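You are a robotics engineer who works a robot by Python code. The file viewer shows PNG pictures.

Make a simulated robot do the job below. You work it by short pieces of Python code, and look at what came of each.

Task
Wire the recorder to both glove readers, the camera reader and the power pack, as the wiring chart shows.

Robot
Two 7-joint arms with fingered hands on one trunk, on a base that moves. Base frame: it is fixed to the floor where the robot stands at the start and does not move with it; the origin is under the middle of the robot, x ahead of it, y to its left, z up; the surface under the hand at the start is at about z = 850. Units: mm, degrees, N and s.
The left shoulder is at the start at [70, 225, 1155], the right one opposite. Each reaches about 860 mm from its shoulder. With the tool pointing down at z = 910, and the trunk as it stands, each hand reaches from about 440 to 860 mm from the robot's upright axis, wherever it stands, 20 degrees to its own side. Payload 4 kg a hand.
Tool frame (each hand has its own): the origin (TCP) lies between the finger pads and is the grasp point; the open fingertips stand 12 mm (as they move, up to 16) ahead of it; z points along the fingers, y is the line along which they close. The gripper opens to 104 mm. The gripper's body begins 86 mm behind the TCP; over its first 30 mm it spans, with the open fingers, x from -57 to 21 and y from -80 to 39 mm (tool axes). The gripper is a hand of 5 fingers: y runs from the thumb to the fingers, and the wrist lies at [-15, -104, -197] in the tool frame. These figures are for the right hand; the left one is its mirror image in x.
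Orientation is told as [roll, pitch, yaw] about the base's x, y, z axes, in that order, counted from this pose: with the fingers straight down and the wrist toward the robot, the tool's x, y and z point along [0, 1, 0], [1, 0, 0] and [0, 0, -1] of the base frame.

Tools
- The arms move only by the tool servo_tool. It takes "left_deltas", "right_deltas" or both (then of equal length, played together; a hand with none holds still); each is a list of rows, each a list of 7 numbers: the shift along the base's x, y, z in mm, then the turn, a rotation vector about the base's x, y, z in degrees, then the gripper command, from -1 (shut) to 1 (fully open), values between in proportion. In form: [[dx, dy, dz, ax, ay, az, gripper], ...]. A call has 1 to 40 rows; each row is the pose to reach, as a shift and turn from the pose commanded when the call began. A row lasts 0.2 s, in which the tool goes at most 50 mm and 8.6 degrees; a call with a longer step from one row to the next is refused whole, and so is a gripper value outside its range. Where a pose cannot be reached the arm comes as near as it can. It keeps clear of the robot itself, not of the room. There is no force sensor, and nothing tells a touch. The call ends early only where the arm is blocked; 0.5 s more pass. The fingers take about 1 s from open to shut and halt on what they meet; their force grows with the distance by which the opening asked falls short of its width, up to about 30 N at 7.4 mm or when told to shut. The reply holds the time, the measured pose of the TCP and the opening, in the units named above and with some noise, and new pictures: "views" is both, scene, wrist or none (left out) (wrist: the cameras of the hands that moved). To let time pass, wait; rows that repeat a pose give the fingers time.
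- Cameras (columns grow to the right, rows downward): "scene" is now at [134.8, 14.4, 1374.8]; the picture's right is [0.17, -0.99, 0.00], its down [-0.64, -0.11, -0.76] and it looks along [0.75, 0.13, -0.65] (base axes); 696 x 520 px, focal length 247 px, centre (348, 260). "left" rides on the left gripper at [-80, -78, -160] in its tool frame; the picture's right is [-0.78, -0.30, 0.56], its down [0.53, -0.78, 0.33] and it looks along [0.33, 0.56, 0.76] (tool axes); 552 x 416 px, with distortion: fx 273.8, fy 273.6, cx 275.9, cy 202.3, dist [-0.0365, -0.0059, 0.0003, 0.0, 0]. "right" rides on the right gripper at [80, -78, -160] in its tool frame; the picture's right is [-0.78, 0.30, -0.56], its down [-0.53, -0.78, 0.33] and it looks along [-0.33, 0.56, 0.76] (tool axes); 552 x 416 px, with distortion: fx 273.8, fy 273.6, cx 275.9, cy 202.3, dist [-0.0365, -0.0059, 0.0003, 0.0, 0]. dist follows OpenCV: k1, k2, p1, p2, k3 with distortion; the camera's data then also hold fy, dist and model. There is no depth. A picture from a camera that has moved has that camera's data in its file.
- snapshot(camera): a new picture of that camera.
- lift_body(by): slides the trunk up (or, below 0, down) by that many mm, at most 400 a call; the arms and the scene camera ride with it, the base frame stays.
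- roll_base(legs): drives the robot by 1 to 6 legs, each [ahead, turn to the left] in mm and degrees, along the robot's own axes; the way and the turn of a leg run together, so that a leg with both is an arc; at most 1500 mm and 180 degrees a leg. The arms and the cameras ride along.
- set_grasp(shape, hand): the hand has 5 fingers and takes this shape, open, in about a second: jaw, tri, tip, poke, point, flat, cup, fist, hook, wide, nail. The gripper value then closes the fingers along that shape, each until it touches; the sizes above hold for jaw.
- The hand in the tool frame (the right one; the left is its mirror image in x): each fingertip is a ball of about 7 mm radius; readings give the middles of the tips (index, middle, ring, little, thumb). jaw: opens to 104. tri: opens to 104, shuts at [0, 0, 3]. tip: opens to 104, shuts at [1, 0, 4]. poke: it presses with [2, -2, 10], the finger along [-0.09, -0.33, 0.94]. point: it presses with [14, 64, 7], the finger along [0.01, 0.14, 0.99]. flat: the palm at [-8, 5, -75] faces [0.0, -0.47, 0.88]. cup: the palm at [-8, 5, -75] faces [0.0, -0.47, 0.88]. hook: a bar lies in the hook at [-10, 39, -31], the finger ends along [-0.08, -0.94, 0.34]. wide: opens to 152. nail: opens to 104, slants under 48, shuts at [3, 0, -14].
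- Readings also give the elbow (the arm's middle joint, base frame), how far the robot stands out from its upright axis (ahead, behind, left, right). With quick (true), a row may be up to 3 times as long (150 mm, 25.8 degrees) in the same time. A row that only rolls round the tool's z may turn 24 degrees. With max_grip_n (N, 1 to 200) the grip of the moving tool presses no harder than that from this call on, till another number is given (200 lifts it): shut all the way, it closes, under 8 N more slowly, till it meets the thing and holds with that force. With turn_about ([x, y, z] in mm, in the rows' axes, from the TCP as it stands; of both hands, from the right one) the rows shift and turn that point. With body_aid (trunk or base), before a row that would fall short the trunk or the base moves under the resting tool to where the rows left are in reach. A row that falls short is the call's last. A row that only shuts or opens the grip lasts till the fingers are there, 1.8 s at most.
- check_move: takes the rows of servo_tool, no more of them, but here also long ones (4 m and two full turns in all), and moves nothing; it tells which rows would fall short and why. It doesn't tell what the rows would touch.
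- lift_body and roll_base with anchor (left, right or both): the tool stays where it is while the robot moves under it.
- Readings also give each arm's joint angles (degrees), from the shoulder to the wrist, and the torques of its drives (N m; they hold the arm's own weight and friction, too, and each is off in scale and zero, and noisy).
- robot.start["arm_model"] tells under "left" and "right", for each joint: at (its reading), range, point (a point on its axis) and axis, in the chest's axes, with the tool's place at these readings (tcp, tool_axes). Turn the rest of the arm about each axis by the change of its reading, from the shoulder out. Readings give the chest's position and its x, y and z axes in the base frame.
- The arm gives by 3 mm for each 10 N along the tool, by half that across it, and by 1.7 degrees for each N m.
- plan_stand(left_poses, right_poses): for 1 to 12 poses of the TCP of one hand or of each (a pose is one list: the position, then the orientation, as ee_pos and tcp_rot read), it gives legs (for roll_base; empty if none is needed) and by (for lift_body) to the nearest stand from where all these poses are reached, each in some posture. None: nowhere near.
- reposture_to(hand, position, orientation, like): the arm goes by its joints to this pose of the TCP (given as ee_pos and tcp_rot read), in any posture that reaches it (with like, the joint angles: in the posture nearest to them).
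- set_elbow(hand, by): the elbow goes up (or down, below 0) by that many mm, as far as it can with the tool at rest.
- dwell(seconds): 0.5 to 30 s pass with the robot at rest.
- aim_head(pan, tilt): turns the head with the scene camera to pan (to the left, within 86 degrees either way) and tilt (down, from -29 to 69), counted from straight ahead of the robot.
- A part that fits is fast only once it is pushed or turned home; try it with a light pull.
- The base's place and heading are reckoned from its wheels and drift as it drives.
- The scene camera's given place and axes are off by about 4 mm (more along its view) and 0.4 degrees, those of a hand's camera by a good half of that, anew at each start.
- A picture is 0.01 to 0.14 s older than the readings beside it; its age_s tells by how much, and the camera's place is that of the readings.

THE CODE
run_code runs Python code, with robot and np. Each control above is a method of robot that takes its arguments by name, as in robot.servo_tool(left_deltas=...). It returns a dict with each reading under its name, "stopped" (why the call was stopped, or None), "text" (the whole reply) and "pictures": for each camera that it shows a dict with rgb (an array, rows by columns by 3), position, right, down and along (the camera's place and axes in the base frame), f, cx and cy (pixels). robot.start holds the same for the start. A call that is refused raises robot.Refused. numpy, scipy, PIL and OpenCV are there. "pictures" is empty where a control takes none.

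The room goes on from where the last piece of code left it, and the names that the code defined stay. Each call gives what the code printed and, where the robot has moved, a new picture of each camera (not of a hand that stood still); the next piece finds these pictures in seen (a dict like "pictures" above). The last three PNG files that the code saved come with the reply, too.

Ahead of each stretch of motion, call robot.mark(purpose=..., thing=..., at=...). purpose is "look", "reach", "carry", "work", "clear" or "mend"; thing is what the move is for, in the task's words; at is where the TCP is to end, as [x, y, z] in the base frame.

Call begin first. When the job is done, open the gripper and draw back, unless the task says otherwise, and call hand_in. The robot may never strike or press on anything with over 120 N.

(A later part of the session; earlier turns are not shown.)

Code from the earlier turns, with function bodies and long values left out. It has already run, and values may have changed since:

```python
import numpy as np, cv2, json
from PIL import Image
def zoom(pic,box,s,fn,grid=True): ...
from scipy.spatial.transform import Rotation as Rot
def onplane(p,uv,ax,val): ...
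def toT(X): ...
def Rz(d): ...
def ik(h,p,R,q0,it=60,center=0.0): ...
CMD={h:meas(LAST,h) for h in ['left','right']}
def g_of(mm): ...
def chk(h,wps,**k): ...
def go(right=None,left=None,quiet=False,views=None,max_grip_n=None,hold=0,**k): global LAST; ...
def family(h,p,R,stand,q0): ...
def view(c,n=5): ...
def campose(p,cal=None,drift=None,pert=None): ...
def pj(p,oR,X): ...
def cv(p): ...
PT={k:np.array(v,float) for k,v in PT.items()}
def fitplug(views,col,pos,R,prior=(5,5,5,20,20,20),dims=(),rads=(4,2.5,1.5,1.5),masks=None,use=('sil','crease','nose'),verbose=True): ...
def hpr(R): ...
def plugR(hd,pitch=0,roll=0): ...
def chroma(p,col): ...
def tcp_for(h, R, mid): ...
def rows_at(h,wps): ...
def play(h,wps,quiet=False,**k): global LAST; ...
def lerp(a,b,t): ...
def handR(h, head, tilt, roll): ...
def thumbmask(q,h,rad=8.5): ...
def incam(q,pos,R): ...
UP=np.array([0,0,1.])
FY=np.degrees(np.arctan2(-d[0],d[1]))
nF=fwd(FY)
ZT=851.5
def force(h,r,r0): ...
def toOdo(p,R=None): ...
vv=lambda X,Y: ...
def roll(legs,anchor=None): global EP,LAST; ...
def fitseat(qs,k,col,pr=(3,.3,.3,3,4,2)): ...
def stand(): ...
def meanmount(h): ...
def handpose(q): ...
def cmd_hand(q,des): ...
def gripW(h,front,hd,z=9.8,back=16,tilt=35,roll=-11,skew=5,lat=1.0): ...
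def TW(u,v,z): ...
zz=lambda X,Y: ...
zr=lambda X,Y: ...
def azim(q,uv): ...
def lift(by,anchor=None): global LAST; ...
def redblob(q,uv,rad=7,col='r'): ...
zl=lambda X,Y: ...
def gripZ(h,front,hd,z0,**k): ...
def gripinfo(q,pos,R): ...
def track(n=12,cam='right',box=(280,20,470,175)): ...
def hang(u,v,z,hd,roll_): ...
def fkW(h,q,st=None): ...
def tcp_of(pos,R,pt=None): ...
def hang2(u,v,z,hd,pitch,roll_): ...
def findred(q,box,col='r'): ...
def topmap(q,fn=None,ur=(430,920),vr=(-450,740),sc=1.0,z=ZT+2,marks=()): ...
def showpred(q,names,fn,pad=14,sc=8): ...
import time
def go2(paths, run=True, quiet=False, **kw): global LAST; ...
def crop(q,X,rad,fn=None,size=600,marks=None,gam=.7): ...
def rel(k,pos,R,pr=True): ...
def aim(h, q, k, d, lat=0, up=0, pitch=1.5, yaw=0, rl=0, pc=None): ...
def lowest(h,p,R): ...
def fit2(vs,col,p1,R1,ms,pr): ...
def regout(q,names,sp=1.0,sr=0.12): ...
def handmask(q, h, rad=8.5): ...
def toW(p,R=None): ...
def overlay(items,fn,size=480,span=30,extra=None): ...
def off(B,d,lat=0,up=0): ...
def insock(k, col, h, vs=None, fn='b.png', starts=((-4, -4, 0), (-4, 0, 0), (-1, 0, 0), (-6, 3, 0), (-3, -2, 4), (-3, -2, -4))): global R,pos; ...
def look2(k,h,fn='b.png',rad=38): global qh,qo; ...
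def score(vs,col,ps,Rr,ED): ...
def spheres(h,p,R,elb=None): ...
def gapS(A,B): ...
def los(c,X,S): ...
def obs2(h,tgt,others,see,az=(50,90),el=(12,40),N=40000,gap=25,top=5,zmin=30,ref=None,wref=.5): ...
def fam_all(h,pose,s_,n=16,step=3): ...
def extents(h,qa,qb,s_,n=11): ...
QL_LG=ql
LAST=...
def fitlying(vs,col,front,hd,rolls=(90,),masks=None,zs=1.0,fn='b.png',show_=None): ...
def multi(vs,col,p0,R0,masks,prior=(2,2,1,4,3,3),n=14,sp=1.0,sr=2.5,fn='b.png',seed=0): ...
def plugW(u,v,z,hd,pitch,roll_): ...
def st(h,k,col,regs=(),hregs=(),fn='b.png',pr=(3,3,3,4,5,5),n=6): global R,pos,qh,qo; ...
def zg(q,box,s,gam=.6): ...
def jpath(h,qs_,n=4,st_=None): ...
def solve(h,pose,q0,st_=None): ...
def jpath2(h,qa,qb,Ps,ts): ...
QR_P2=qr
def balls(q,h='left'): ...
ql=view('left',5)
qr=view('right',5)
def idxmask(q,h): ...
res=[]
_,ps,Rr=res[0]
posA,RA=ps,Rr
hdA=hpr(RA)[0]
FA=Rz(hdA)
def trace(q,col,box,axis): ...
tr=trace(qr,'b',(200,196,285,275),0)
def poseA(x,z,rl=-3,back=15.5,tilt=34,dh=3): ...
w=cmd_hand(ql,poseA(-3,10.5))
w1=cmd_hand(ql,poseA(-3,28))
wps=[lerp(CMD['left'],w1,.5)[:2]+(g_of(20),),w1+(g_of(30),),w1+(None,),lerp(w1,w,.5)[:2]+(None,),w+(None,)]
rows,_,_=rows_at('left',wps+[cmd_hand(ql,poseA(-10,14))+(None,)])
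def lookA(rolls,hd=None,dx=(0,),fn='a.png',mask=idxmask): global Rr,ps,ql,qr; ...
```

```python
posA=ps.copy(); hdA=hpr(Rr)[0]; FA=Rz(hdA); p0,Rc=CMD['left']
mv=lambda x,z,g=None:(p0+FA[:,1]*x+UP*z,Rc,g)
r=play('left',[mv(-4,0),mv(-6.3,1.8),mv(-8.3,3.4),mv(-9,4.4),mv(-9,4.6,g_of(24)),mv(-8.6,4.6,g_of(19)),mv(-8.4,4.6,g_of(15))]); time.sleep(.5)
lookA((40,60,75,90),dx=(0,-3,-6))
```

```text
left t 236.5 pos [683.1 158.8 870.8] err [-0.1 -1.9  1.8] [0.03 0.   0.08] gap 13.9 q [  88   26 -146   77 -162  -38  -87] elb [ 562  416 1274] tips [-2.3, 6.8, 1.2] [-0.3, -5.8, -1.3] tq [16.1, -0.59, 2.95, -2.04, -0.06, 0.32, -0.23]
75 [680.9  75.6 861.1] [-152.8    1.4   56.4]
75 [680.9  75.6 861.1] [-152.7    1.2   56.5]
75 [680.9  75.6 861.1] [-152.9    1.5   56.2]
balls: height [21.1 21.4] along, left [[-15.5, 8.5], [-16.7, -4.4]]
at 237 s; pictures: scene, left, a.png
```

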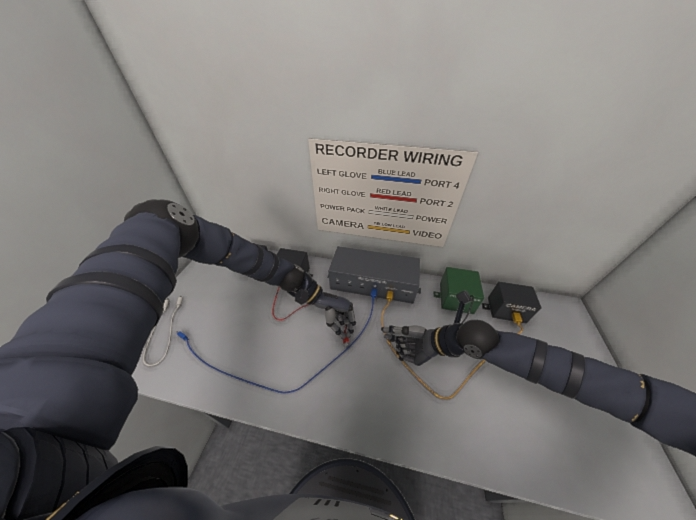

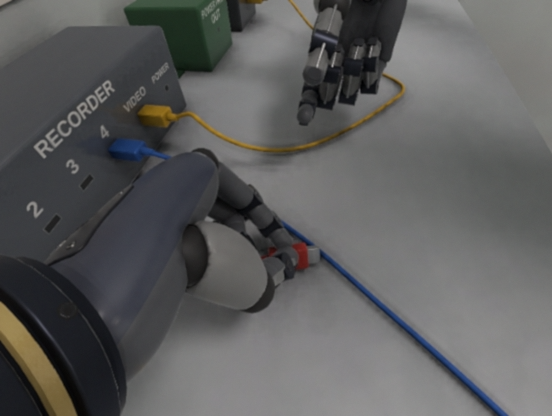

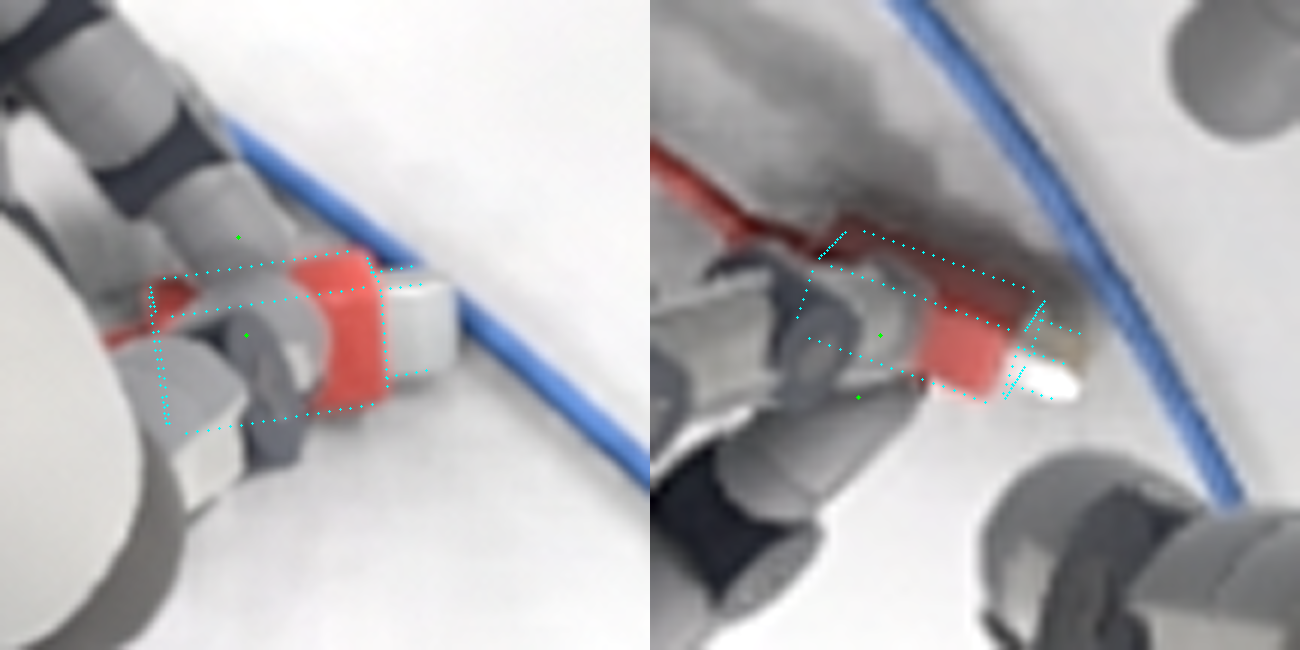

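```python
posA=ps.copy(); hdA=hpr(Rr)[0]; FA=Rz(hdA); p1,Rc=CMD['left']
bl=balls(ql); m=((bl.mean(0)-posA)@FA)
p2=p1-FA[:,1]*m[1]*.8-FA[:,0]*(m[0]+15.5); p2[2]=p0[2]+0.8
r0=play('left',[(p1,Rc,g_of(30)),((p1+p2)/2,Rc,None),(p2,Rc,None)]); time.sleep(.5)
lookA((38,50,60,75,90),dx=(0,3,6))
```

```text
left t 238.4 pos [681.1 160.9 865. ] err [-0.8 -1.  -0.2] [0.19 0.12 0.08] gap 28.9 q [  88   26 -146   77 -162  -38  -87] elb [ 557  418 1264] tips [0.3, 21.7, 4.4] [-0.1, -21.4, 2.5] tq [17.38, -0.88, 4.76, -1.49, 0.45, -0.63, -0.08]
112 [683.   75.6 860.5] [-151.8    1.3   30.7]
112 [683.   75.6 860.6] [-152.     0.8   30.2]
111 [683.   75.6 860.6] [-152.     1.    30.2]
balls: height [10.7 10.4] along, left [[-17.0, 20.0], [-12.3, -22.9]]
at 238 s; pictures: scene, left, a.png
```

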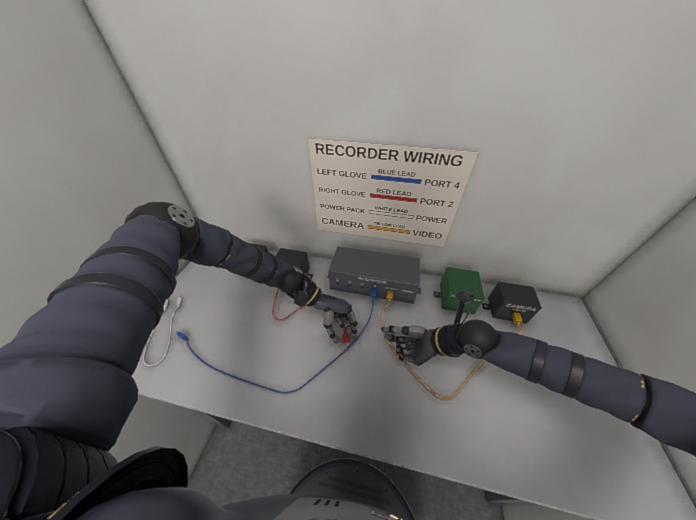

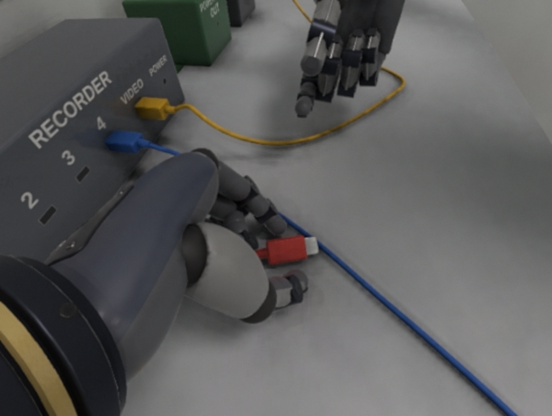

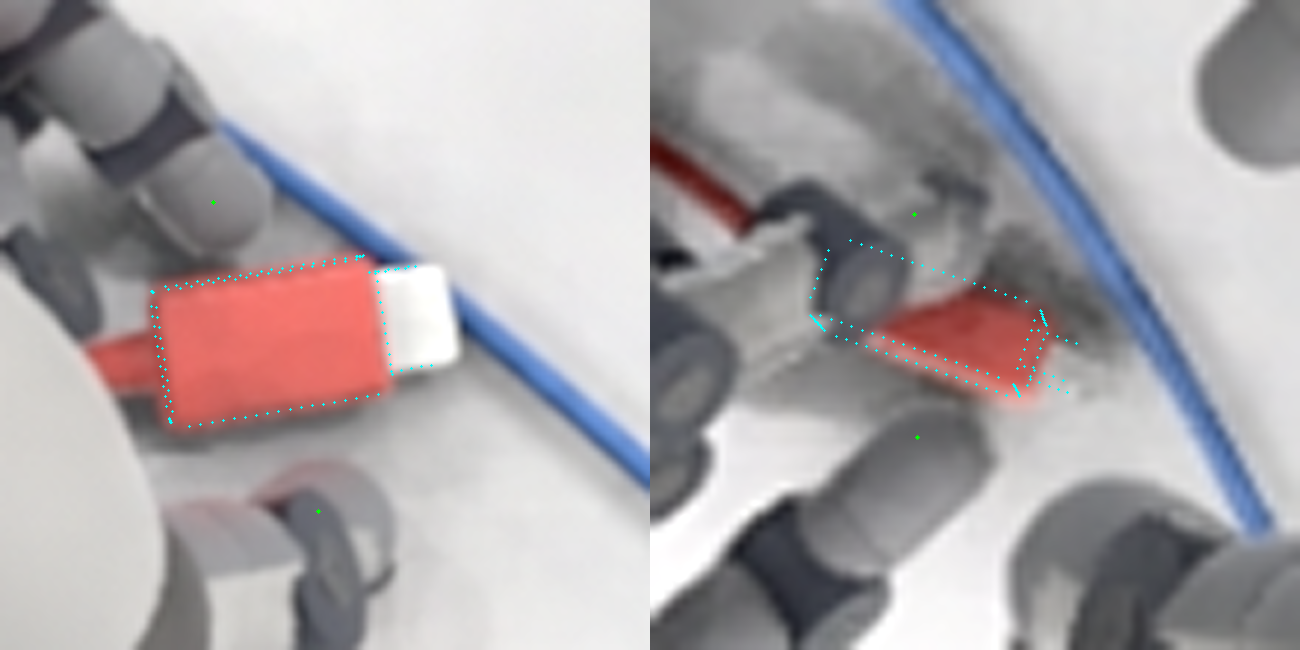

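```python
hp=handpose(ql); tips=np.array(ql['rd']['left_fingertips']); print(tips); Wt=tips@hp[1].T+hp[0]; print((Wt[:,2]-ZT).round(1))
box=(100,190,280,350); sc=6; im=zg(qr,box,sc,.55)
for X in Wt:
    for Y,c in ((X,(0,255,0)),(np.r_[X[:2],ZT],(255,0,255))):
        u=pj(qr,campose(qr),Y)[0]; cv2.circle(im,(int((u[0]-box[0]+.5)*sc),int((u[1]-box[1]+.5)*sc)),3,c,-1)
for x in range(110,280,10): cv2.putText(im,str(x),(int((x-box[0]+.5)*sc)-10,12),0,.35,(255,0,0))
for y in range(200,350,10): cv2.putText(im,str(y),(2,int((y-box[1]+.5)*sc)+4),0,.35,(255,0,0))
Image.fromarray(im).save('a.png')
zoom(QL_LG,(170,130,330,330),5,'b.png')
print(robot.start['text'][:200] if 'text' in robot.start else '', [k for k in robot.start])
```

```text
[[  0.3  21.7   4.4]
 [  7.9  -3.7 -48.3]
 [ 24.9  -7.2 -54.8]
 [ 35.9  -8.3 -61.5]
 [ -0.1 -21.4   2.5]]
[10.7 48.9 44.6 43.9 10.4]
time: 0.0
left_ee_pos: [475.3, 412.8, 1150.0]
left_tcp_rot: [0.0, 0.0, -0.1]
left_finger_gap: 103.7
left_shape: jaw
left_fingertips: [[-6.1, 58.1, 3.1], [11.7, 59.1, 4.3], [27.5, 59.8, -0.3], [42.9, 5 ['stopped', 'text', 'time', 'left_ee_pos', 'left_tcp_rot', 'left_finger_gap', 'left_shape', 'left_fingertips', 'left_joint angles', 'left_joint torques', 'left_elbow', 'right_ee_pos', 'right_tcp_rot', 'right_finger_gap', 'right_shape', 'right_fingertips', 'right_joint angles', 'right_joint torques', 'right_elbow', 'trunk travel left (down, up)', 'robot x, y, heading', 'stands out', 'chest position', 'chest axes', 'head pan, tilt', 'pictures', 'arm_model']
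at 238 s; pictures: a.png, b.png
```

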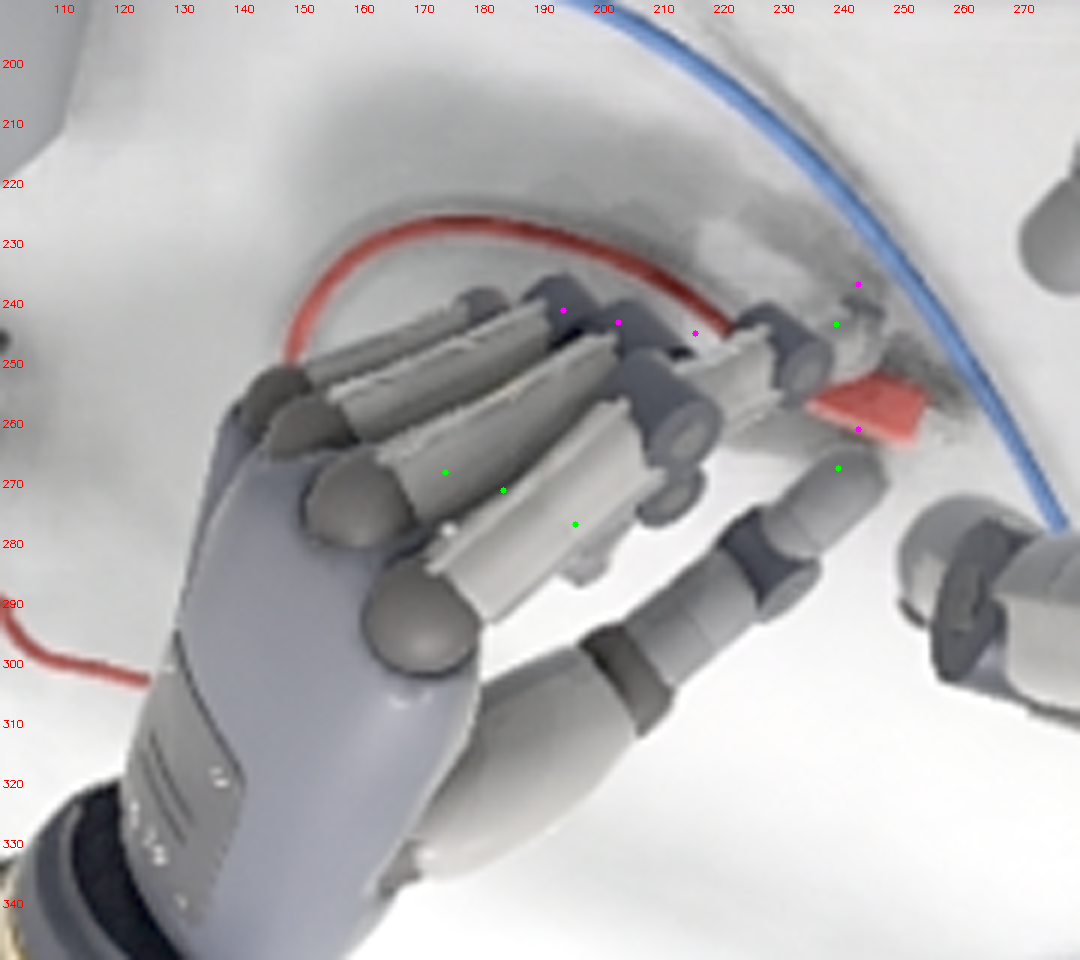

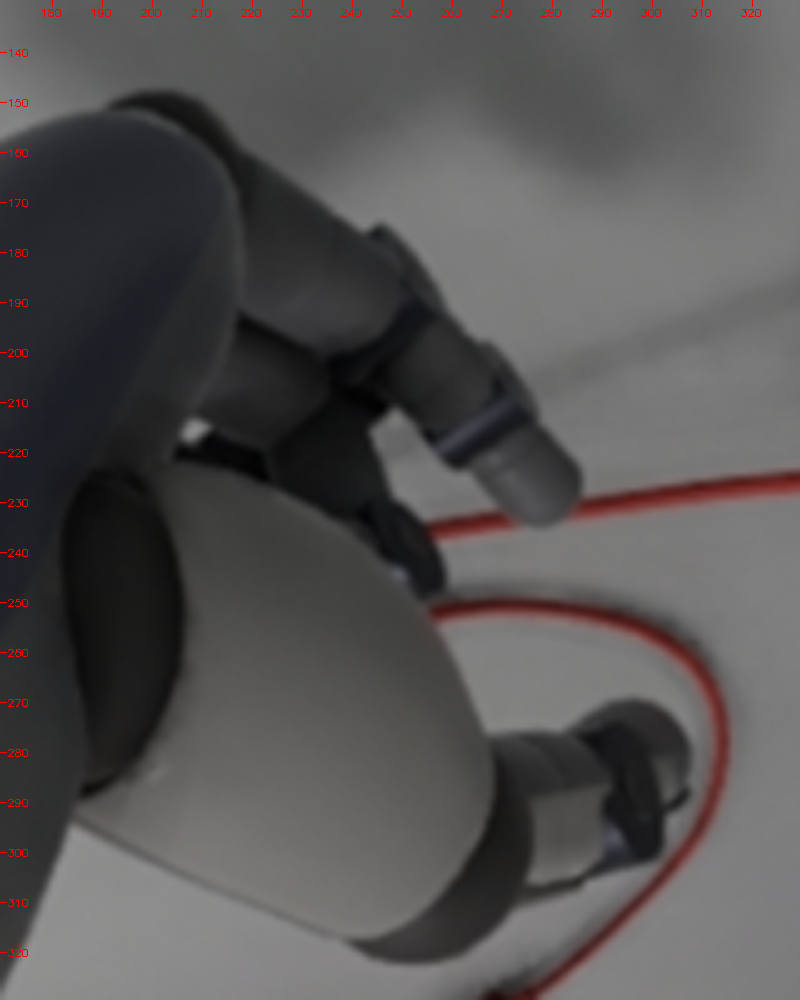

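```python
def simpinch(zi,zt,mu,th0=30.,F=25.,mut=.5,kt=14.,dz=0.,droll=0.,x0=0.,N=5200):
    # vectorised over cases; overdamped. x: toward the index. zi, zt: ball heights at first touch. dz, droll: hand's sinking and rolling while it squeezes
    zi,zt,mu,th0,F,dz,droll,x0=[np.array(a,float) for a in np.broadcast_arrays(zi,zt,mu,th0,F,dz,droll,x0)]; n=zi.size; sh=zi.shape
    zi,zt,mu,th0,F,dz,droll,x0=[a.ravel() for a in (zi,zt,mu,th0,F,dz,droll,x0)]
    hw,hh,r,kc,kf=8.25,5.,6.8,10.,3.; mg=.08
    th=np.radians(th0); c=np.c_[x0,hw*np.sin(th)+hh*np.cos(th)]
    th_eq=th+(hw*np.cos(th)-hh*np.sin(th))/kt
    sl=np.arctan2(zi-zt,32.); mid=np.c_[np.zeros(n),(zi+zt)/2]; half=np.full(n,18.)
    e=np.c_[np.cos(sl),np.sin(sl)]; B=[mid+e*half[:,None],mid-e*half[:,None]]; S=[np.zeros(n) for _ in range(6)]; cor=np.array([[1,1],[1,-1],[-1,1],[-1,-1]])*[hw,hh]
    dt=.012; dc=np.zeros((n,2)); dth=np.zeros(n); dB=[np.zeros((n,2)),np.zeros((n,2))]; snap_=None
    for it in range(N):
        t=it/N; C,Sn=np.cos(th),np.sin(th); ex=np.c_[C,Sn]; ez=np.c_[-Sn,C]
        f=np.zeros((n,2)); f[:,1]-=mg; T=-kt*mg*(th-th_eq); fb=[]; sq=0
        for j in range(2):
            d=B[j]-c; l=np.c_[(d*ex).sum(1),(d*ez).sum(1)]; q=np.clip(l,[-hw,-hh],[hw,hh]); w=l-q; dist=np.linalg.norm(w,axis=1)+1e-9
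            nn=(w[:,:1]*ex+w[:,1:]*ez)/dist[:,None]; Fn=kc*np.clip(r-dist,0,None); arm=q[:,:1]*ex+q[:,1:]*ez; tt=np.c_[-nn[:,1],nn[:,0]]
            S[j]+=((dB[j]-dc-dth[:,None]*np.c_[-arm[:,1],arm[:,0]])*tt).sum(1); S[j]=np.clip(S[j],-mu*Fn/kc,mu*Fn/kc)
            g=-Fn[:,None]*nn+(kc*S[j])[:,None]*tt; f+=g; T+=arm[:,0]*g[:,1]-arm[:,1]*g[:,0]; fb.append(-g)
        for j in range(4):
            arm=cor[j,0]*ex+cor[j,1]*ez; Fn=20*np.clip(-(c[:,1]+arm[:,1]),0,None); S[2+j]=np.clip(S[2+j]+dc[:,0]-dth*arm[:,1],-mut*Fn/kc,mut*Fn/kc); g=np.c_[-kc*S[2+j],Fn]; f+=g; T+=arm[:,0]*g[:,1]-arm[:,1]*g[:,0]
        u=np.clip((t-.3)/.25,0,1); s2=sl+np.radians(droll)*u; e=np.c_[np.cos(s2),np.sin(s2)]
        sq=((fb[0]-fb[1])*e).sum(1)/2; Fw=F*np.clip(t/.3,0,1) ; half=np.maximum(half-np.clip((Fw-sq)*.004,-.02,.012),-3)
        m=mid+np.c_[np.zeros(n),np.clip(18-half,0,9)*.16-dz*u+20*np.clip((t-.6)/.25,0,1)]
        for j in range(2):
            g=fb[j]+kf*(m+(1-2*j)*e*half[:,None]-B[j]); g[:,1]+=20*np.clip(r-B[j][:,1],0,None); dB[j]=g*dt; B[j]=B[j]+dB[j]
        dc=f*dt; dth=T*dt/70; c=c+dc; th=th+dth
    d=B[0]-B[1]; rel_=np.degrees(th-np.arctan2(d[:,1],d[:,0])); l=(B[0]+B[1])/2-c; ex=np.c_[np.cos(th),np.sin(th)]; ez=np.c_[-np.sin(th),np.cos(th)]
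    held=c[:,1]>18; offs=np.where(abs(rel_)>45,(l*ex).sum(1),(l*ez).sum(1))
    return held.reshape(sh),rel_.reshape(sh),offs.reshape(sh)
ZI=np.array([5.5,6.8,8,9.5,11,13]); ZTh=np.array([5.5,6.8,8,9.5,11,13,15,17,20]); MU=np.array([.5,.7,1.,1.4])
t0=time.time(); H,A,O=simpinch(ZI[None,:,None],ZTh[None,None,:],MU[:,None,None]); print(time.time()-t0)
def table(H,A,O,rows,cols):
    print('      '+''.join('%11.1f'%c for c in cols))
    for i,a in enumerate(rows): print('%5.1f '%a+''.join(('%5.0f/%+4.1f '%(A[i,j],O[i,j]) if H[i,j] else '     --    ') for j in range(len(cols))))
for k,m in enumerate(MU): print('mu',m,'rows: index height, columns: thumb height'); table(H[k],A[k],O[k],ZI,ZTh)
```

```text
9.385047912597656
mu 0.5 rows: index height, columns: thumb height
              5.5        6.8        8.0        9.5       11.0       13.0       15.0       17.0       20.0
  5.5    24/-2.5    14/-1.6      --      104/-2.8   104/+2.7   104/+1.3    32/+2.6    14/+3.1     0/+3.2 
  6.8    14/-1.6    14/-1.5      --      104/+0.1    98/+0.7   103/+2.2   104/+5.0     2/+2.7     2/+2.5 
  8.0    14/-1.3    14/-1.2    15/-0.6   104/+0.4    23/+1.3    18/-0.5      --         --         --    
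  9.5    13/-0.7    13/+0.2    13/+1.1    14/+1.5      --         --         --         --         --    
 11.0    12/+1.1    12/+1.2    12/+1.7      --         --         --         --         --         --    
 13.0    11/+1.6    11/+1.8    11/+2.2      --         --         --         --         --         --    
mu 0.7 rows: index height, columns: thumb height
              5.5        6.8        8.0        9.5       11.0       13.0       15.0       17.0       20.0
  5.5    17/-1.0    16/-0.9      --         --      109/-0.2   104/+3.4    89/+15.4    38/+3.2    16/+3.4 
  6.8    17/-0.9    17/-0.8      --      109/-1.6   104/+2.6   105/+4.0    48/+17.0    13/+4.7    -9/+0.3 
  8.0    16/-0.6    16/-0.5    17/-0.1   106/+1.9   105/+3.2   106/+4.6    44/+2.4    53/+16.8      --    
  9.5    15/-0.2    15/-0.0    16/+0.4    17/+0.8    56/+16.7      --         --         --         --    
 11.0    14/+0.5    13/+0.7    14/+1.1    15/+1.4      --         --         --         --         --    
 13.0    11/+1.6    11/+1.8    11/+2.2      --         --         --         --         --         --    
mu 1.0 rows: index height, columns: thumb height
              5.5        6.8        8.0        9.5       11.0       13.0       15.0       17.0       20.0
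  5.5    17/-1.0    16/-0.9   104/-2.6   106/-2.1   108/+0.1   108/+1.5   109/+3.0   134/+8.0   133/+10.0 
  6.8    17/-0.9    17/-0.8   105/-2.5   107/-0.2   108/+0.7   108/+2.2   110/+3.4   134/+8.5   132/+10.7 
  8.0    16/-0.6    16/-0.5    17/-0.1   107/+0.7   106/+1.5   108/+2.9   110/+3.9   134/+8.5      --    
  9.5    15/-0.2    15/-0.0    16/+0.4    17/+0.8   106/+2.5   108/+3.3   111/+4.3   132/+8.5      --    
 11.0    14/+0.5    13/+0.7    14/+1.1    15/+1.4      --         --         --         --         --    
 13.0    11/+1.6    11/+1.8    11/+2.2      --         --         --         --         --         --    
mu 1.4 rows: index height, columns: thumb height
              5.5        6.8        8.0        9.5       11.0       13.0       15.0       17.0       20.0
  5.5    17/-1.0    16/-0.9   100/-0.9   101/-0.6   102/+0.2   105/+1.4   108/+2.6   140/+5.2   137/+8.4 
  6.8    17/-0.9    17/-0.8   101/-0.7   102/-0.1   103/+0.8   106/+1.8   109/+3.1   139/+6.1   136/+9.0 
  8.0    16/-0.6    16/-0.5    17/-0.1   102/+0.6   103/+1.2   106/+2.3   109/+3.5   139/+6.2    45/+6.7 
  9.5    15/-0.2    15/-0.0    16/+0.4    17/+0.8   103/+1.6   107/+2.8   109/+3.9   139/+6.3    45/+7.0 
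 11.0    14/+0.5    13/+0.7    14/+1.1    15/+1.4   108/+3.0   108/+3.3    43/+2.7    45/+6.3    45/+4.3 
 13.0    11/+1.6    11/+1.8    11/+2.1    42/+3.2    42/+3.2    42/+3.3    44/+3.5    45/+3.9    45/+5.0
at 238 s; pictures: none, as the robot has not moved
```

```python
posA=ps.copy(); hdA=hpr(Rr)[0]; FA=Rz(hdA); print(LAST['trunk travel left (down, up)'])
def poseB(zi,rl,hd,tilt=34,back=15,x=0):
    R_=handR('left',hd,tilt,rl); p_=tcp_for('left',R_,np.r_[posA[:2],ZT+10]-FA[:,0]*back+FA[:,1]*x)
    tp=np.array([[0,21.6,4.4],[0,-21.5,2.8]])@R_.T+p_; p_=p_+UP*(ZT+zi-tp[0,2]); return p_,R_
for rl,hd,tl in ((4,-145,34),(4,-148,34),(4,-145,37),(4,-141,34),(4,-148,38)):
    G=poseB(6.8,rl,hd,tl); print(rl,hd,tl,((np.array([[0,16,4.0],[0,-16,2.0]])@G[1].T+G[0])[:,2]-ZT).round(1),[q.round().astype(int).tolist() for q,e in family('left',*toOdo(*G),stand(),LAST['left_joint angles'])])
    rows,_,_=rows_at('left',[cmd_hand(ql,G)+(None,),(cmd_hand(ql,G)[0]+UP*30,cmd_hand(ql,G)[1],None)]); print('   ',robot.check_move(left_deltas=[[float(x) for x in a] for a in rows])['text'][:200])
```

```text
[-791.0, 149.0]
4 -145 34 [ 7.5 11.4] []
    left hand would fall short: row 1, 2 (row 1: joint 3, 5 at its end (1 is at the shoulder); short by 1.0 mm and 4.0 degrees; another posture of the arm reaches the last pose; with body_aid the robot lo
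4 -148 34 [ 7.5 11.4] []
    left hand would fall short: row 1, 2 (row 1: joint 3, 5 at its end (1 is at the shoulder); short by 1.0 mm and 5.0 degrees; another posture of the arm reaches the last pose; with body_aid the robot lo
4 -145 37 [ 7.5 11.3] []
    left hand would fall short: row 1, 2 (row 1: joint 3, 5 at its end (1 is at the shoulder); short by 1.0 mm and 4.0 degrees; another posture of the arm reaches the last pose; with body_aid the robot lo
4 -141 34 [ 7.5 11.4] []
    left hand would fall short: row 2 (row 2: joint 3, 5 at its end (1 is at the shoulder); short by 22.0 mm and 2.0 degrees; another posture of the arm reaches the last pose; with body_aid the robot look
4 -148 38 [ 7.5 11.3] []
    left hand would fall short: row 1, 2 (row 1: joint 3, 5 at its end (1 is at the shoulder); short by 1.0 mm and 5.0 degrees; another posture of the arm reaches the last pose; with body_aid the robot lo
at 238 s; pictures: scene
```

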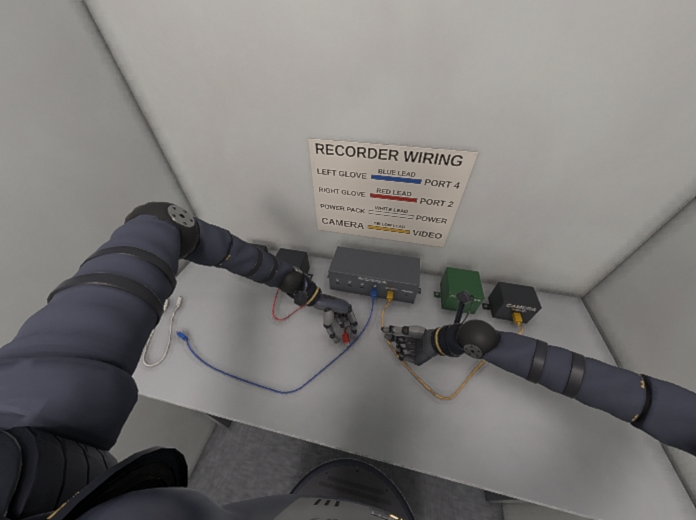

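```python
st0=stand()
for dz,dh in ((60,0),(100,0),(140,0),(0,8),(0,15),(0,-10),(70,8)):
    s_=(st0[0],st0[1],st0[2]+dh,st0[3]+dz)
    for hd in (-150,-146):
        G=poseB(6.8,4,hd,34); f=family('left',*toOdo(*G),s_,LAST['left_joint angles']); print(dz,dh,hd,[q.round().astype(int).tolist() for q,e in f[:1]+f[-1:]],len(family('left',*toOdo(G[0]+UP*25,G[1]),s_,LAST['left_joint angles'])))
for dz in (100,140):
    s_=(st0[0],st0[1],st0[2],st0[3]+dz)
    print(dz,'right',[q.round().astype(int).tolist() for q,e in family('right',*CMD['right'],s_,LAST['right_joint angles'])[::5]])
    print(dz,'insert',[q.round().astype(int).tolist() for q,e in family('left',*toOdo(*tcp_of(PT['p2'],plugR(FY,0,0))),s_,[56,42,-90,100,-125,31,9])[::4]])
```

```text
60 0 -150 [] 0
60 0 -146 [] 0
100 0 -150 [] 0
100 0 -146 [[72, 16, -147, 53, -164, -45, -83], [72, 16, -147, 53, -164, -45, -83]] 0
140 0 -150 [] 0
140 0 -146 [[64, 11, -147, 39, -163, -50, -84], [64, 11, -147, 39, -163, -50, -84]] 1
0 8 -150 [] 0
0 8 -146 [] 0
0 15 -150 [] 0
0 15 -146 [] 0
0 -10 -150 [] 0
0 -10 -146 [] 0
70 8 -150 [] 0
70 8 -146 [] 0
100 right [[1, -3, -5, 92, -144, 79, -85], [12, 25, -38, 92, -124, 56, -61], [57, 38, -106, 92, -111, 17, -29], [73, 31, -131, 92, -164, 4, 39]]
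100 insert [[18, 5, -1, 62, -130, 60, -76], [21, 19, -27, 62, -110, 46, -66], [31, 29, -55, 62, -91, 32, -62], [52, 34, -99, 62, -39, 14, -84], [63, 30, -121, 62, 22, 13, -129], [73, 22, -147, 62, 72, 22, -159]]
140 right [[2, -2, -5, 84, -143, 73, -89], [5, -23, 21, 84, -162, 83, -109], [46, 35, -97, 84, -104, 19, -44], [65, 29, -127, 84, -143, 2, 14], [66, 29, -128, 84, -171, 1, 43]]
140 insert [[56, 26, -117, 50, -164, -17, 54], [65, 18, -147, 50, -114, -26, 28]]
at 238 s; pictures: none, as the robot has not moved
```

```python
for rl in (2,3.5):
  for tl in (32,35,38):
    for hd in np.arange(-148,-132,1.):
        G=poseB(6.8,rl,hd,tl); s_=stand(); Bm=Rz(s_[2]); o=np.array([s_[0],s_[1],s_[3]]); Go=toOdo(*G); q,e=ik('left',Bm.T@(Go[0]-o),Bm.T@Go[1],LAST['left_joint angles'],it=100)
        if e<.35: print(rl,tl,hd,q.round(),((np.array([[0,16,4.0],[0,-16,2.0]])@G[1].T+G[0])[:,2]-ZT).round(1)); break
X0=np.array([0.]); 
H,A,O=simpinch(np.array([6.8,7.5,8.2])[None,:,None],np.array([6.8,7.5,8.2])[None,:,None]+np.array([2,3,4,5])[None,None,:],np.array([.5,.7,1.])[:,None,None],dz=1.0)
for k in range(3): table(H[k],A[k],O[k],[6.8,7.5,8.2],[2,3,4,5])
```

```text
2 32 -141.0 [  90.   26. -147.   80. -164.  -32.  -81.] [ 7.3 10.1]
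2 35 -142.0 [  89.   25. -147.   76. -164.  -37.  -79.] [ 7.3 10.1]
2 38 -143.0 [  87.   24. -147.   73. -164.  -42.  -78.] [ 7.3 10. ]
3.5 32 -137.0 [  91.   27. -147.   82. -163.  -28.  -78.] [ 7.5 11.1]
3.5 35 -139.0 [  89.   25. -147.   78. -164.  -34.  -77.] [ 7.5 11.1]
3.5 38 -140.0 [  88.   25. -147.   75. -164.  -39.  -76.] [ 7.5 11. ]
              2.0        3.0        4.0        5.0
  6.8      --      104/+2.2    93/+0.6   104/+1.3 
  7.5   104/+0.9   104/+2.6    38/+1.6    30/+1.8 
  8.2   104/+0.6   101/+6.5    93/+6.7      --    
              2.0        3.0        4.0        5.0
  6.8      --      109/-0.6   109/+0.4   103/+3.5 
  7.5   109/-0.8   103/+3.1   104/+3.6   104/+4.4 
  8.2   104/+3.2   104/+3.6   104/+4.4   106/+4.5 
              2.0        3.0        4.0        5.0
  6.8   105/-2.2   107/+0.1   107/+0.6   107/+1.2 
  7.5   106/+0.3   107/+0.8   107/+1.5   107/+2.3 
  8.2   106/+1.1   106/+1.9   106/+2.6   108/+3.1
at 238 s; pictures: none, as the robot has not moved
```

```python
G=poseB(6.0,2.5,-141,36,back=15.5,x=0); w=cmd_hand(ql,G)
r=play('left',[lerp(CMD['left'],(w[0]+UP*2,w[1]),.6)[:2]+(None,),(w[0]+UP*1.5,w[1],None),w+(None,)]); print(force('left',r,r0)); time.sleep(.5)
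lookA((25,30,38))
```

```text
left t 239.3 pos [685.1 160.1 864.5] err [ 0.9 -1.1  2.2] [-0.15  0.08  0.14] gap 28.9 q [  89   24 -148   76 -162  -37  -79] elb [ 569  408 1269] tips [0.3, 21.7, 4.4] [-0.1, -21.4, 2.5] tq [16.05, -0.69, 3.73, -1.15, 0.12, -0.27, -0.11]
[-0.5  0.2 -3.1]
110 [681.1  75.9 860.6] [-151.6    0.8   33.4]
109 [681.2  76.1 861. ] [-152.1   -0.6   31.9]
109 [681.2  76.1 861. ] [-152.1   -0.6   31.9]
balls: height [5.8 9.3] along, left [[-20.8, 22.8], [-13.8, -19.7]]
at 239 s; pictures: scene, left, a.png
```

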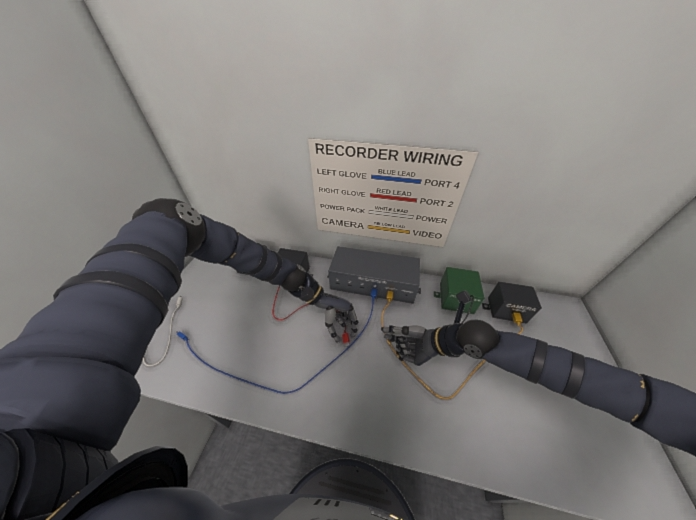

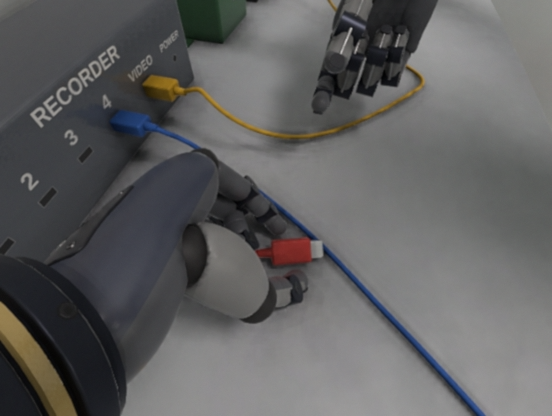

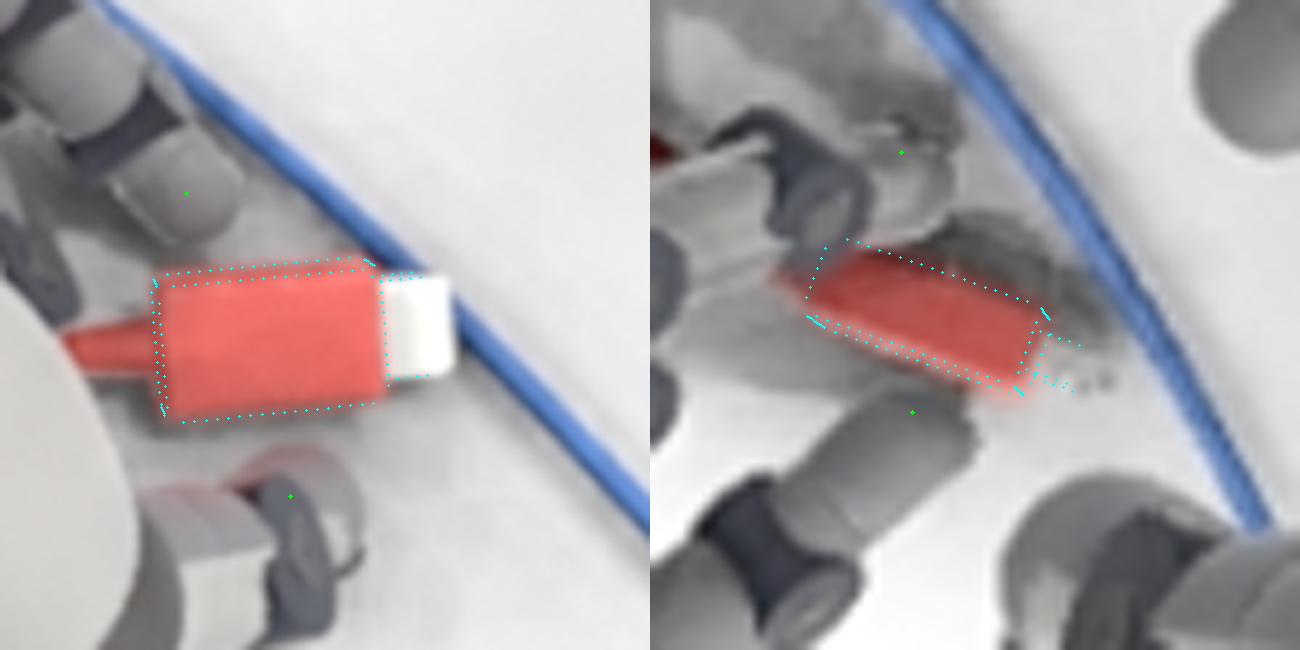

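```python
p0,Rc=CMD['left']; p1=p0+FA[:,0]*1.0
r=play('left',[(p1-UP*.7,Rc,g_of(24)),(p1-UP*1.4,Rc,g_of(18)),(p1-UP*1.4,Rc,-1)],max_grip_n=25); print(force('left',r,r0)); time.sleep(.6)
posA=ps.copy(); lookA((10,30,50,70,85,100),hd=-145,dx=(0,3,6))
```

```text
left t 240.6 pos [684.5 160.4 861.6] err [ 1.2 -0.3  0.7] [-0.01  0.06  0.03] gap 13.5 q [  88   24 -148   76 -162  -37  -80] elb [ 568  405 1271] tips [-1.6, 7.6, 1.7] [1.1, -11.4, 0.4] tq [17.59, -0.54, 3.7, -1.61, 0.2, -0.19, -0.11]
[ 0.6  1.2 -1.6]
71 [684.7  73.7 866.6] [-155.3    2.4   19.3]
71 [683.5  68.2 854.8] [-157.4   -3.5   18.8]
66 [683.   77.6 860.6] [-154.6    1.    88.3]
balls: height [10.1 10.3] along, left [[-16.3, 5.7], [-14.5, -13.5]]
at 241 s; pictures: scene, left, a.png
```

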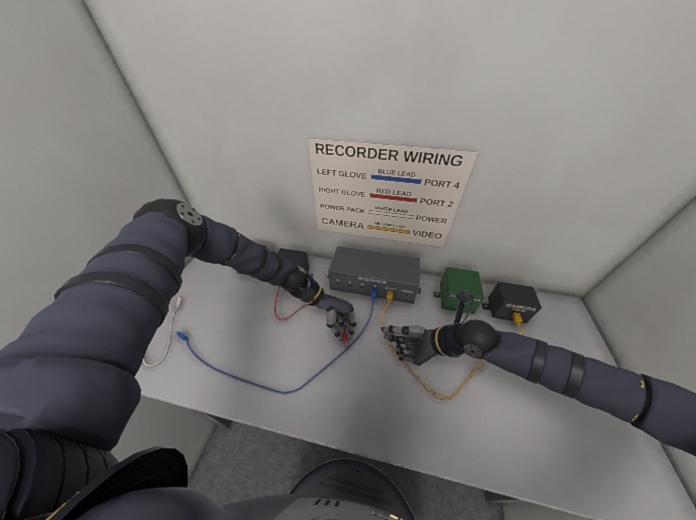

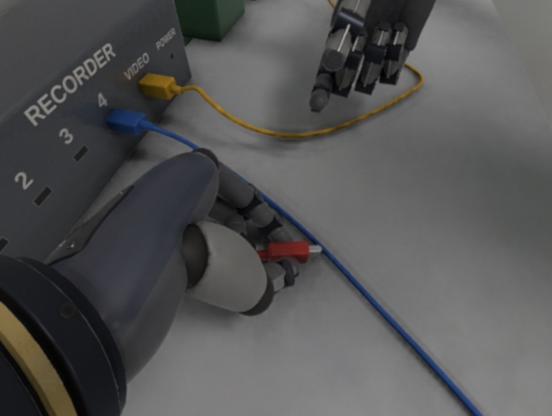

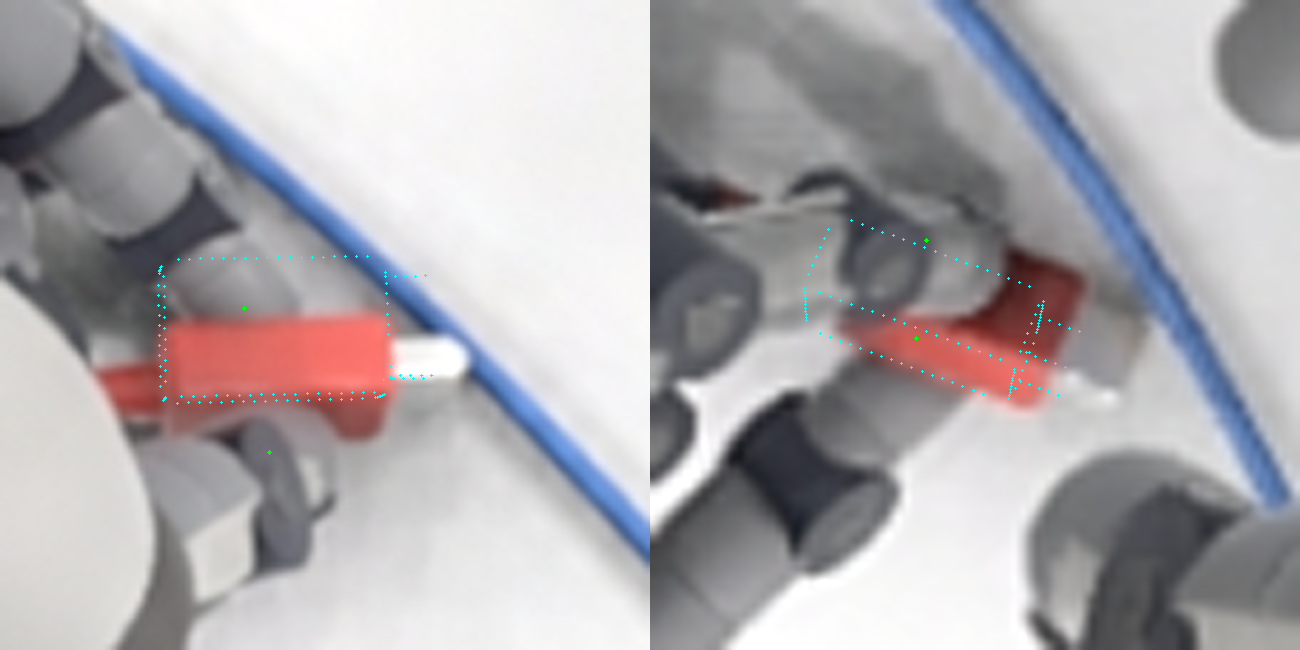

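```python
ps,Rr=multi([ql,qr],'r',TW(683,77.6,860.6),plugR(-154.6,1,88),[thumbmask(ql,'left'),None],prior=(2,2,1,4,3,3),n=10)
gripinfo(ql,ps,Rr); HELD=incam(ql,ps,Rr); hp=handpose(ql); ptool=(hp[1].T@(ps-hp[0]),hp[1].T@Rr); print(ptool)
# nominal hold for the look pose, since the plug will settle square between the pads
ptn=(np.array([-13.8,-2.2,12.0]),np.array([[-0.836,-0.549,-0.024],[-0.041,0.106,-0.994],[0.548,-0.829,-0.111]])); U_,_,Vt=np.linalg.svd(ptn[1]); ptn=(ptn[0],U_@Vt)
LK=toOdo(*tcp_of(PT['p2']-nF*62+UP*20,plugR(FY,7,2),ptn))
q0=np.array(LAST['left_joint angles']); p1,Rc=CMD['left']
up1=(p1+UP*22,Rot.from_rotvec(np.radians(6)*-FA[:,0]*-1*-1).as_matrix()@Rc)
for sgn in (1,-1):
    up1=(p1+UP*22,Rz(4)@Rot.from_rotvec(sgn*np.radians(6)*FA[:,0]).as_matrix()@Rc); print(sgn); solve('left',up1,q0)
for q,e in family('left',*LK,stand(),[70,40,-108,100,-130,22,24]): print(q.round(),toT(e).round())
```

```text
80 [679.9  76.6 860.4] [-154.7    1.6   87.6]
79 [682.9  77.4 860.6] [-154.4    1.1   88.8]
78 [682.9  77.4 860.6] [-154.5    0.9   88.9]
hand [687.5 153.9 862.3] index, thumb in the plug frame [[-19.9, 1.0, -10.1], [-18.3, 0.5, 9.0]]
(array([-14.256,  -6.922,  13.056]), array([[-0.763, -0.618,  0.188],
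       [-0.235, -0.006, -0.972],
       [ 0.602, -0.786, -0.14 ]]))
1
   ik [  88.   31. -143.   82. -160.  -35.  -85.] 0.0
-1
   ik [  92.   27. -147.   83. -164.  -30.  -73.] 14.6
[  11.   -2.    8.   99. -146.   92.  -58.] [383. 204. 975.]
[  10.    8.   -1.   99. -137.   85.  -49.] [378. 261. 977.]
[  13.  -12.   18.   99. -155.   97.  -67.] [394. 152. 984.]
[  11.   18.  -11.   99. -129.   77.  -42.] [382. 316. 991.]
[  16.  -20.   27.   99. -164.  101.  -76.] [ 409.  109. 1001.]
[  14.   28.  -22.   99. -123.   68.  -35.] [ 392.  365. 1015.]
[  20.   37.  -34.   99. -117.   59.  -29.] [ 408.  405. 1047.]
[  27.   44.  -47.   99. -112.   50.  -24.] [ 427.  433. 1081.]
[  37.   48.  -61.   99. -108.   43.  -20.] [ 446.  451. 1115.]
[  47.   51.  -75.   99. -105.   35.  -17.] [ 466.  460. 1147.]
[  58.   52.  -90.   99. -101.   28.  -14.] [ 485.  463. 1178.]
[  68.   51. -105.   99.  -98.   21.  -11.] [ 505.  461. 1209.]
[  79.   48. -119.   99.  -95.   14.   -8.] [ 526.  452. 1240.]
[  88.   44. -133.   99.  -92.    5.   -4.] [ 548.  434. 1273.]
[  95.   37. -146.   99.  -89.   -4.    0.] [ 572.  406. 1305.]
at 241 s; pictures: b.png
```

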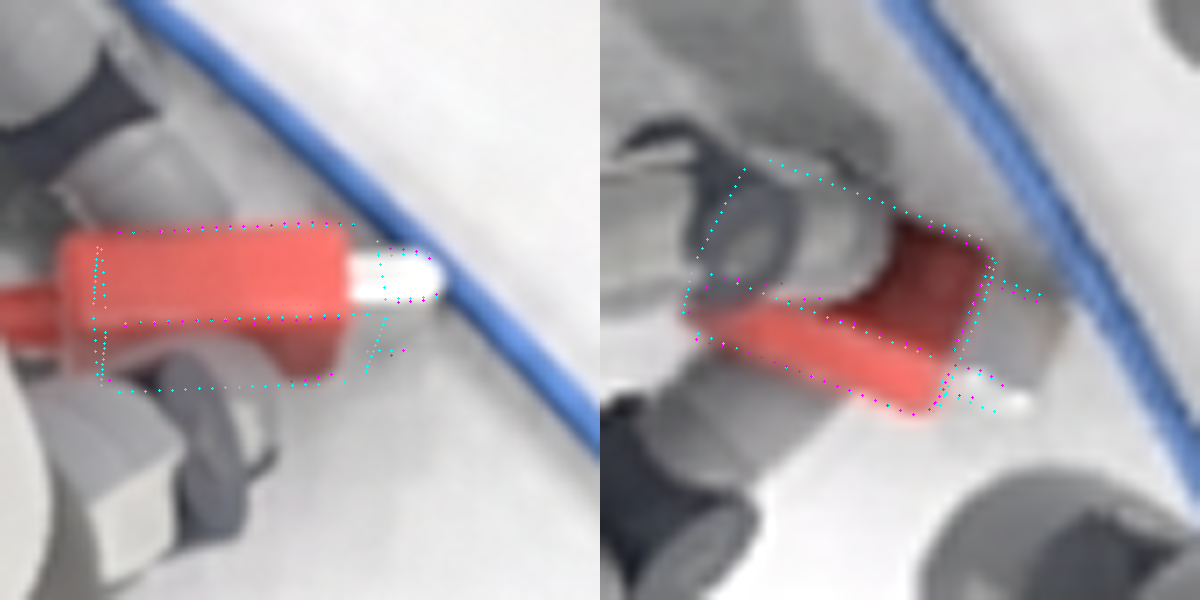

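```python
ps,Rr,_=fitplug([ql],'r',TW(682.9,77.4,860.6),plugR(-154.5,1,88.8),prior=(2,2,.5,3,2,2),masks=[thumbmask(ql,'left')],rads=(2,1.5,1.5)); gripinfo(ql,ps,Rr); HELD=incam(ql,ps,Rr)
up1=(p1+UP*22,Rz(4)@Rot.from_rotvec(np.radians(6)*FA[:,0]).as_matrix()@Rc,None); qa=solve('left',up1,q0); qb=solve('left',LK,[72,50,-110,99,-97,19,-10])
ts=np.linspace(0,1,8)[1:]
W3=jpath2('left',qa,qb,[up1[0]+(LK[0]-up1[0])*t**1.3+UP*32*np.sin(np.pi*t**.8) for t in ts],ts)
WL=[(p1+UP*6,Rc,None),up1]+W3
for w in WL: S=spheres('left',*w[:2]); print((S[:,2]-S[:,3]).min().round(),gapS(S,spheres('right',*CMD['right'])).round(),end=' | ')
chk('left',WL,v=16,w=7);
```

```text
fit [670.97 151.11 866.62] hd/pitch/roll [-154.7    1.4   90.4] n [82] med 0.23 sd [0.14 0.45 0.99 1.18 0.73 1.13] {}
hand [687.5 153.9 862.3] index, thumb in the plug frame [[-15.6, -5.5, -12.4], [-13.9, -5.1, 6.7]]
   ik [  88.   31. -143.   82. -160.  -35.  -85.] 0.0
   ik [  72.   50. -110.   99.  -97.   19.  -10.] 0.0
      [  86.   40. -138.   88. -151.  -27.  -74.] [703.  90. 905.] [-50.   3. -25.]
      [  84.   45. -134.   93. -142.  -19.  -63.] [712.  93. 918.] [-61.  15.  -7.]
      [  81.   49. -129.   97. -133.  -12.  -53.] [723.  96. 925.] [-69.  30.   6.]
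      [  78.   51. -124.  100. -124.   -4.  -42.] [736. 100. 927.] [-73.  46.  19.]
      [  76.   52. -119.  101. -115.    3.  -31.] [749. 104. 924.] [-71.  61.  34.]
      [  74.   52. -115.  101. -106.   11.  -21.] [763. 108. 919.] [-52.  75.  65.]
      [  72.   50. -110.   99.  -97.   19.  -10.] [778. 113. 913.] [ 16.  78. 145.]
856.0 78.0 | 873.0 81.0 | 888.0 89.0 | 887.0 98.0 | 884.0 98.0 | 882.0 101.0 | 883.0 109.0 | 882.0 122.0 | 876.0 131.0 | 26 rows: every row is in reach
left fingertips at the last pose, as now bent (base frame): [[763.0, 194.0, 905.0], [722.0, 231.0, 929.0], [705.0, 225.0, 934.0], [693.0, 223.0, 937.0], [764.0, 191.0, 924.0]]
at 241 s; pictures: scene
```

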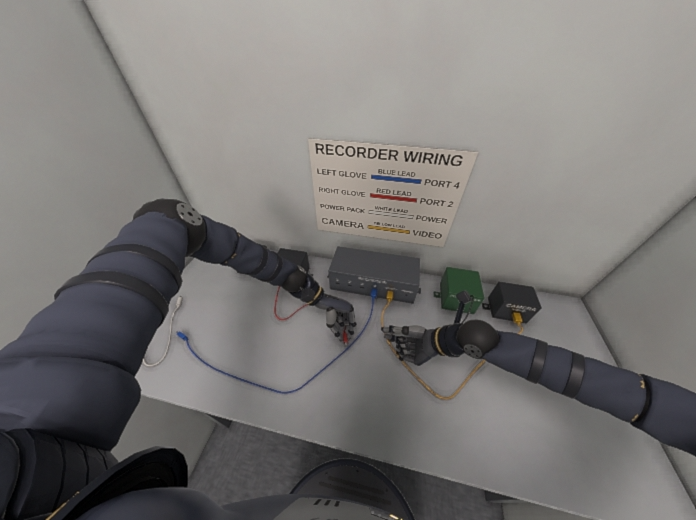

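```python
HELD=incam(ql,TW(682.9,77.4,860.6),plugR(-154.5,1,88.8))
robot.mark(purpose='carry',thing='red plug to port 2',at=[float(x) for x in LK[0]])
r=go(left=WL,v=16,w=7); time.sleep(.5)
ql=view('left',6); qr=view('right',6)
```

```text
left t 246.2 pos [762.4 193.3 912.1] err [ 0.5 -0.2 -1. ] [0.08 0.12 0.13] gap 10.9 q [  67   51 -103   99  -99   22  -11] elb [ 452  512 1206]
at 246 s; pictures: scene, left
```

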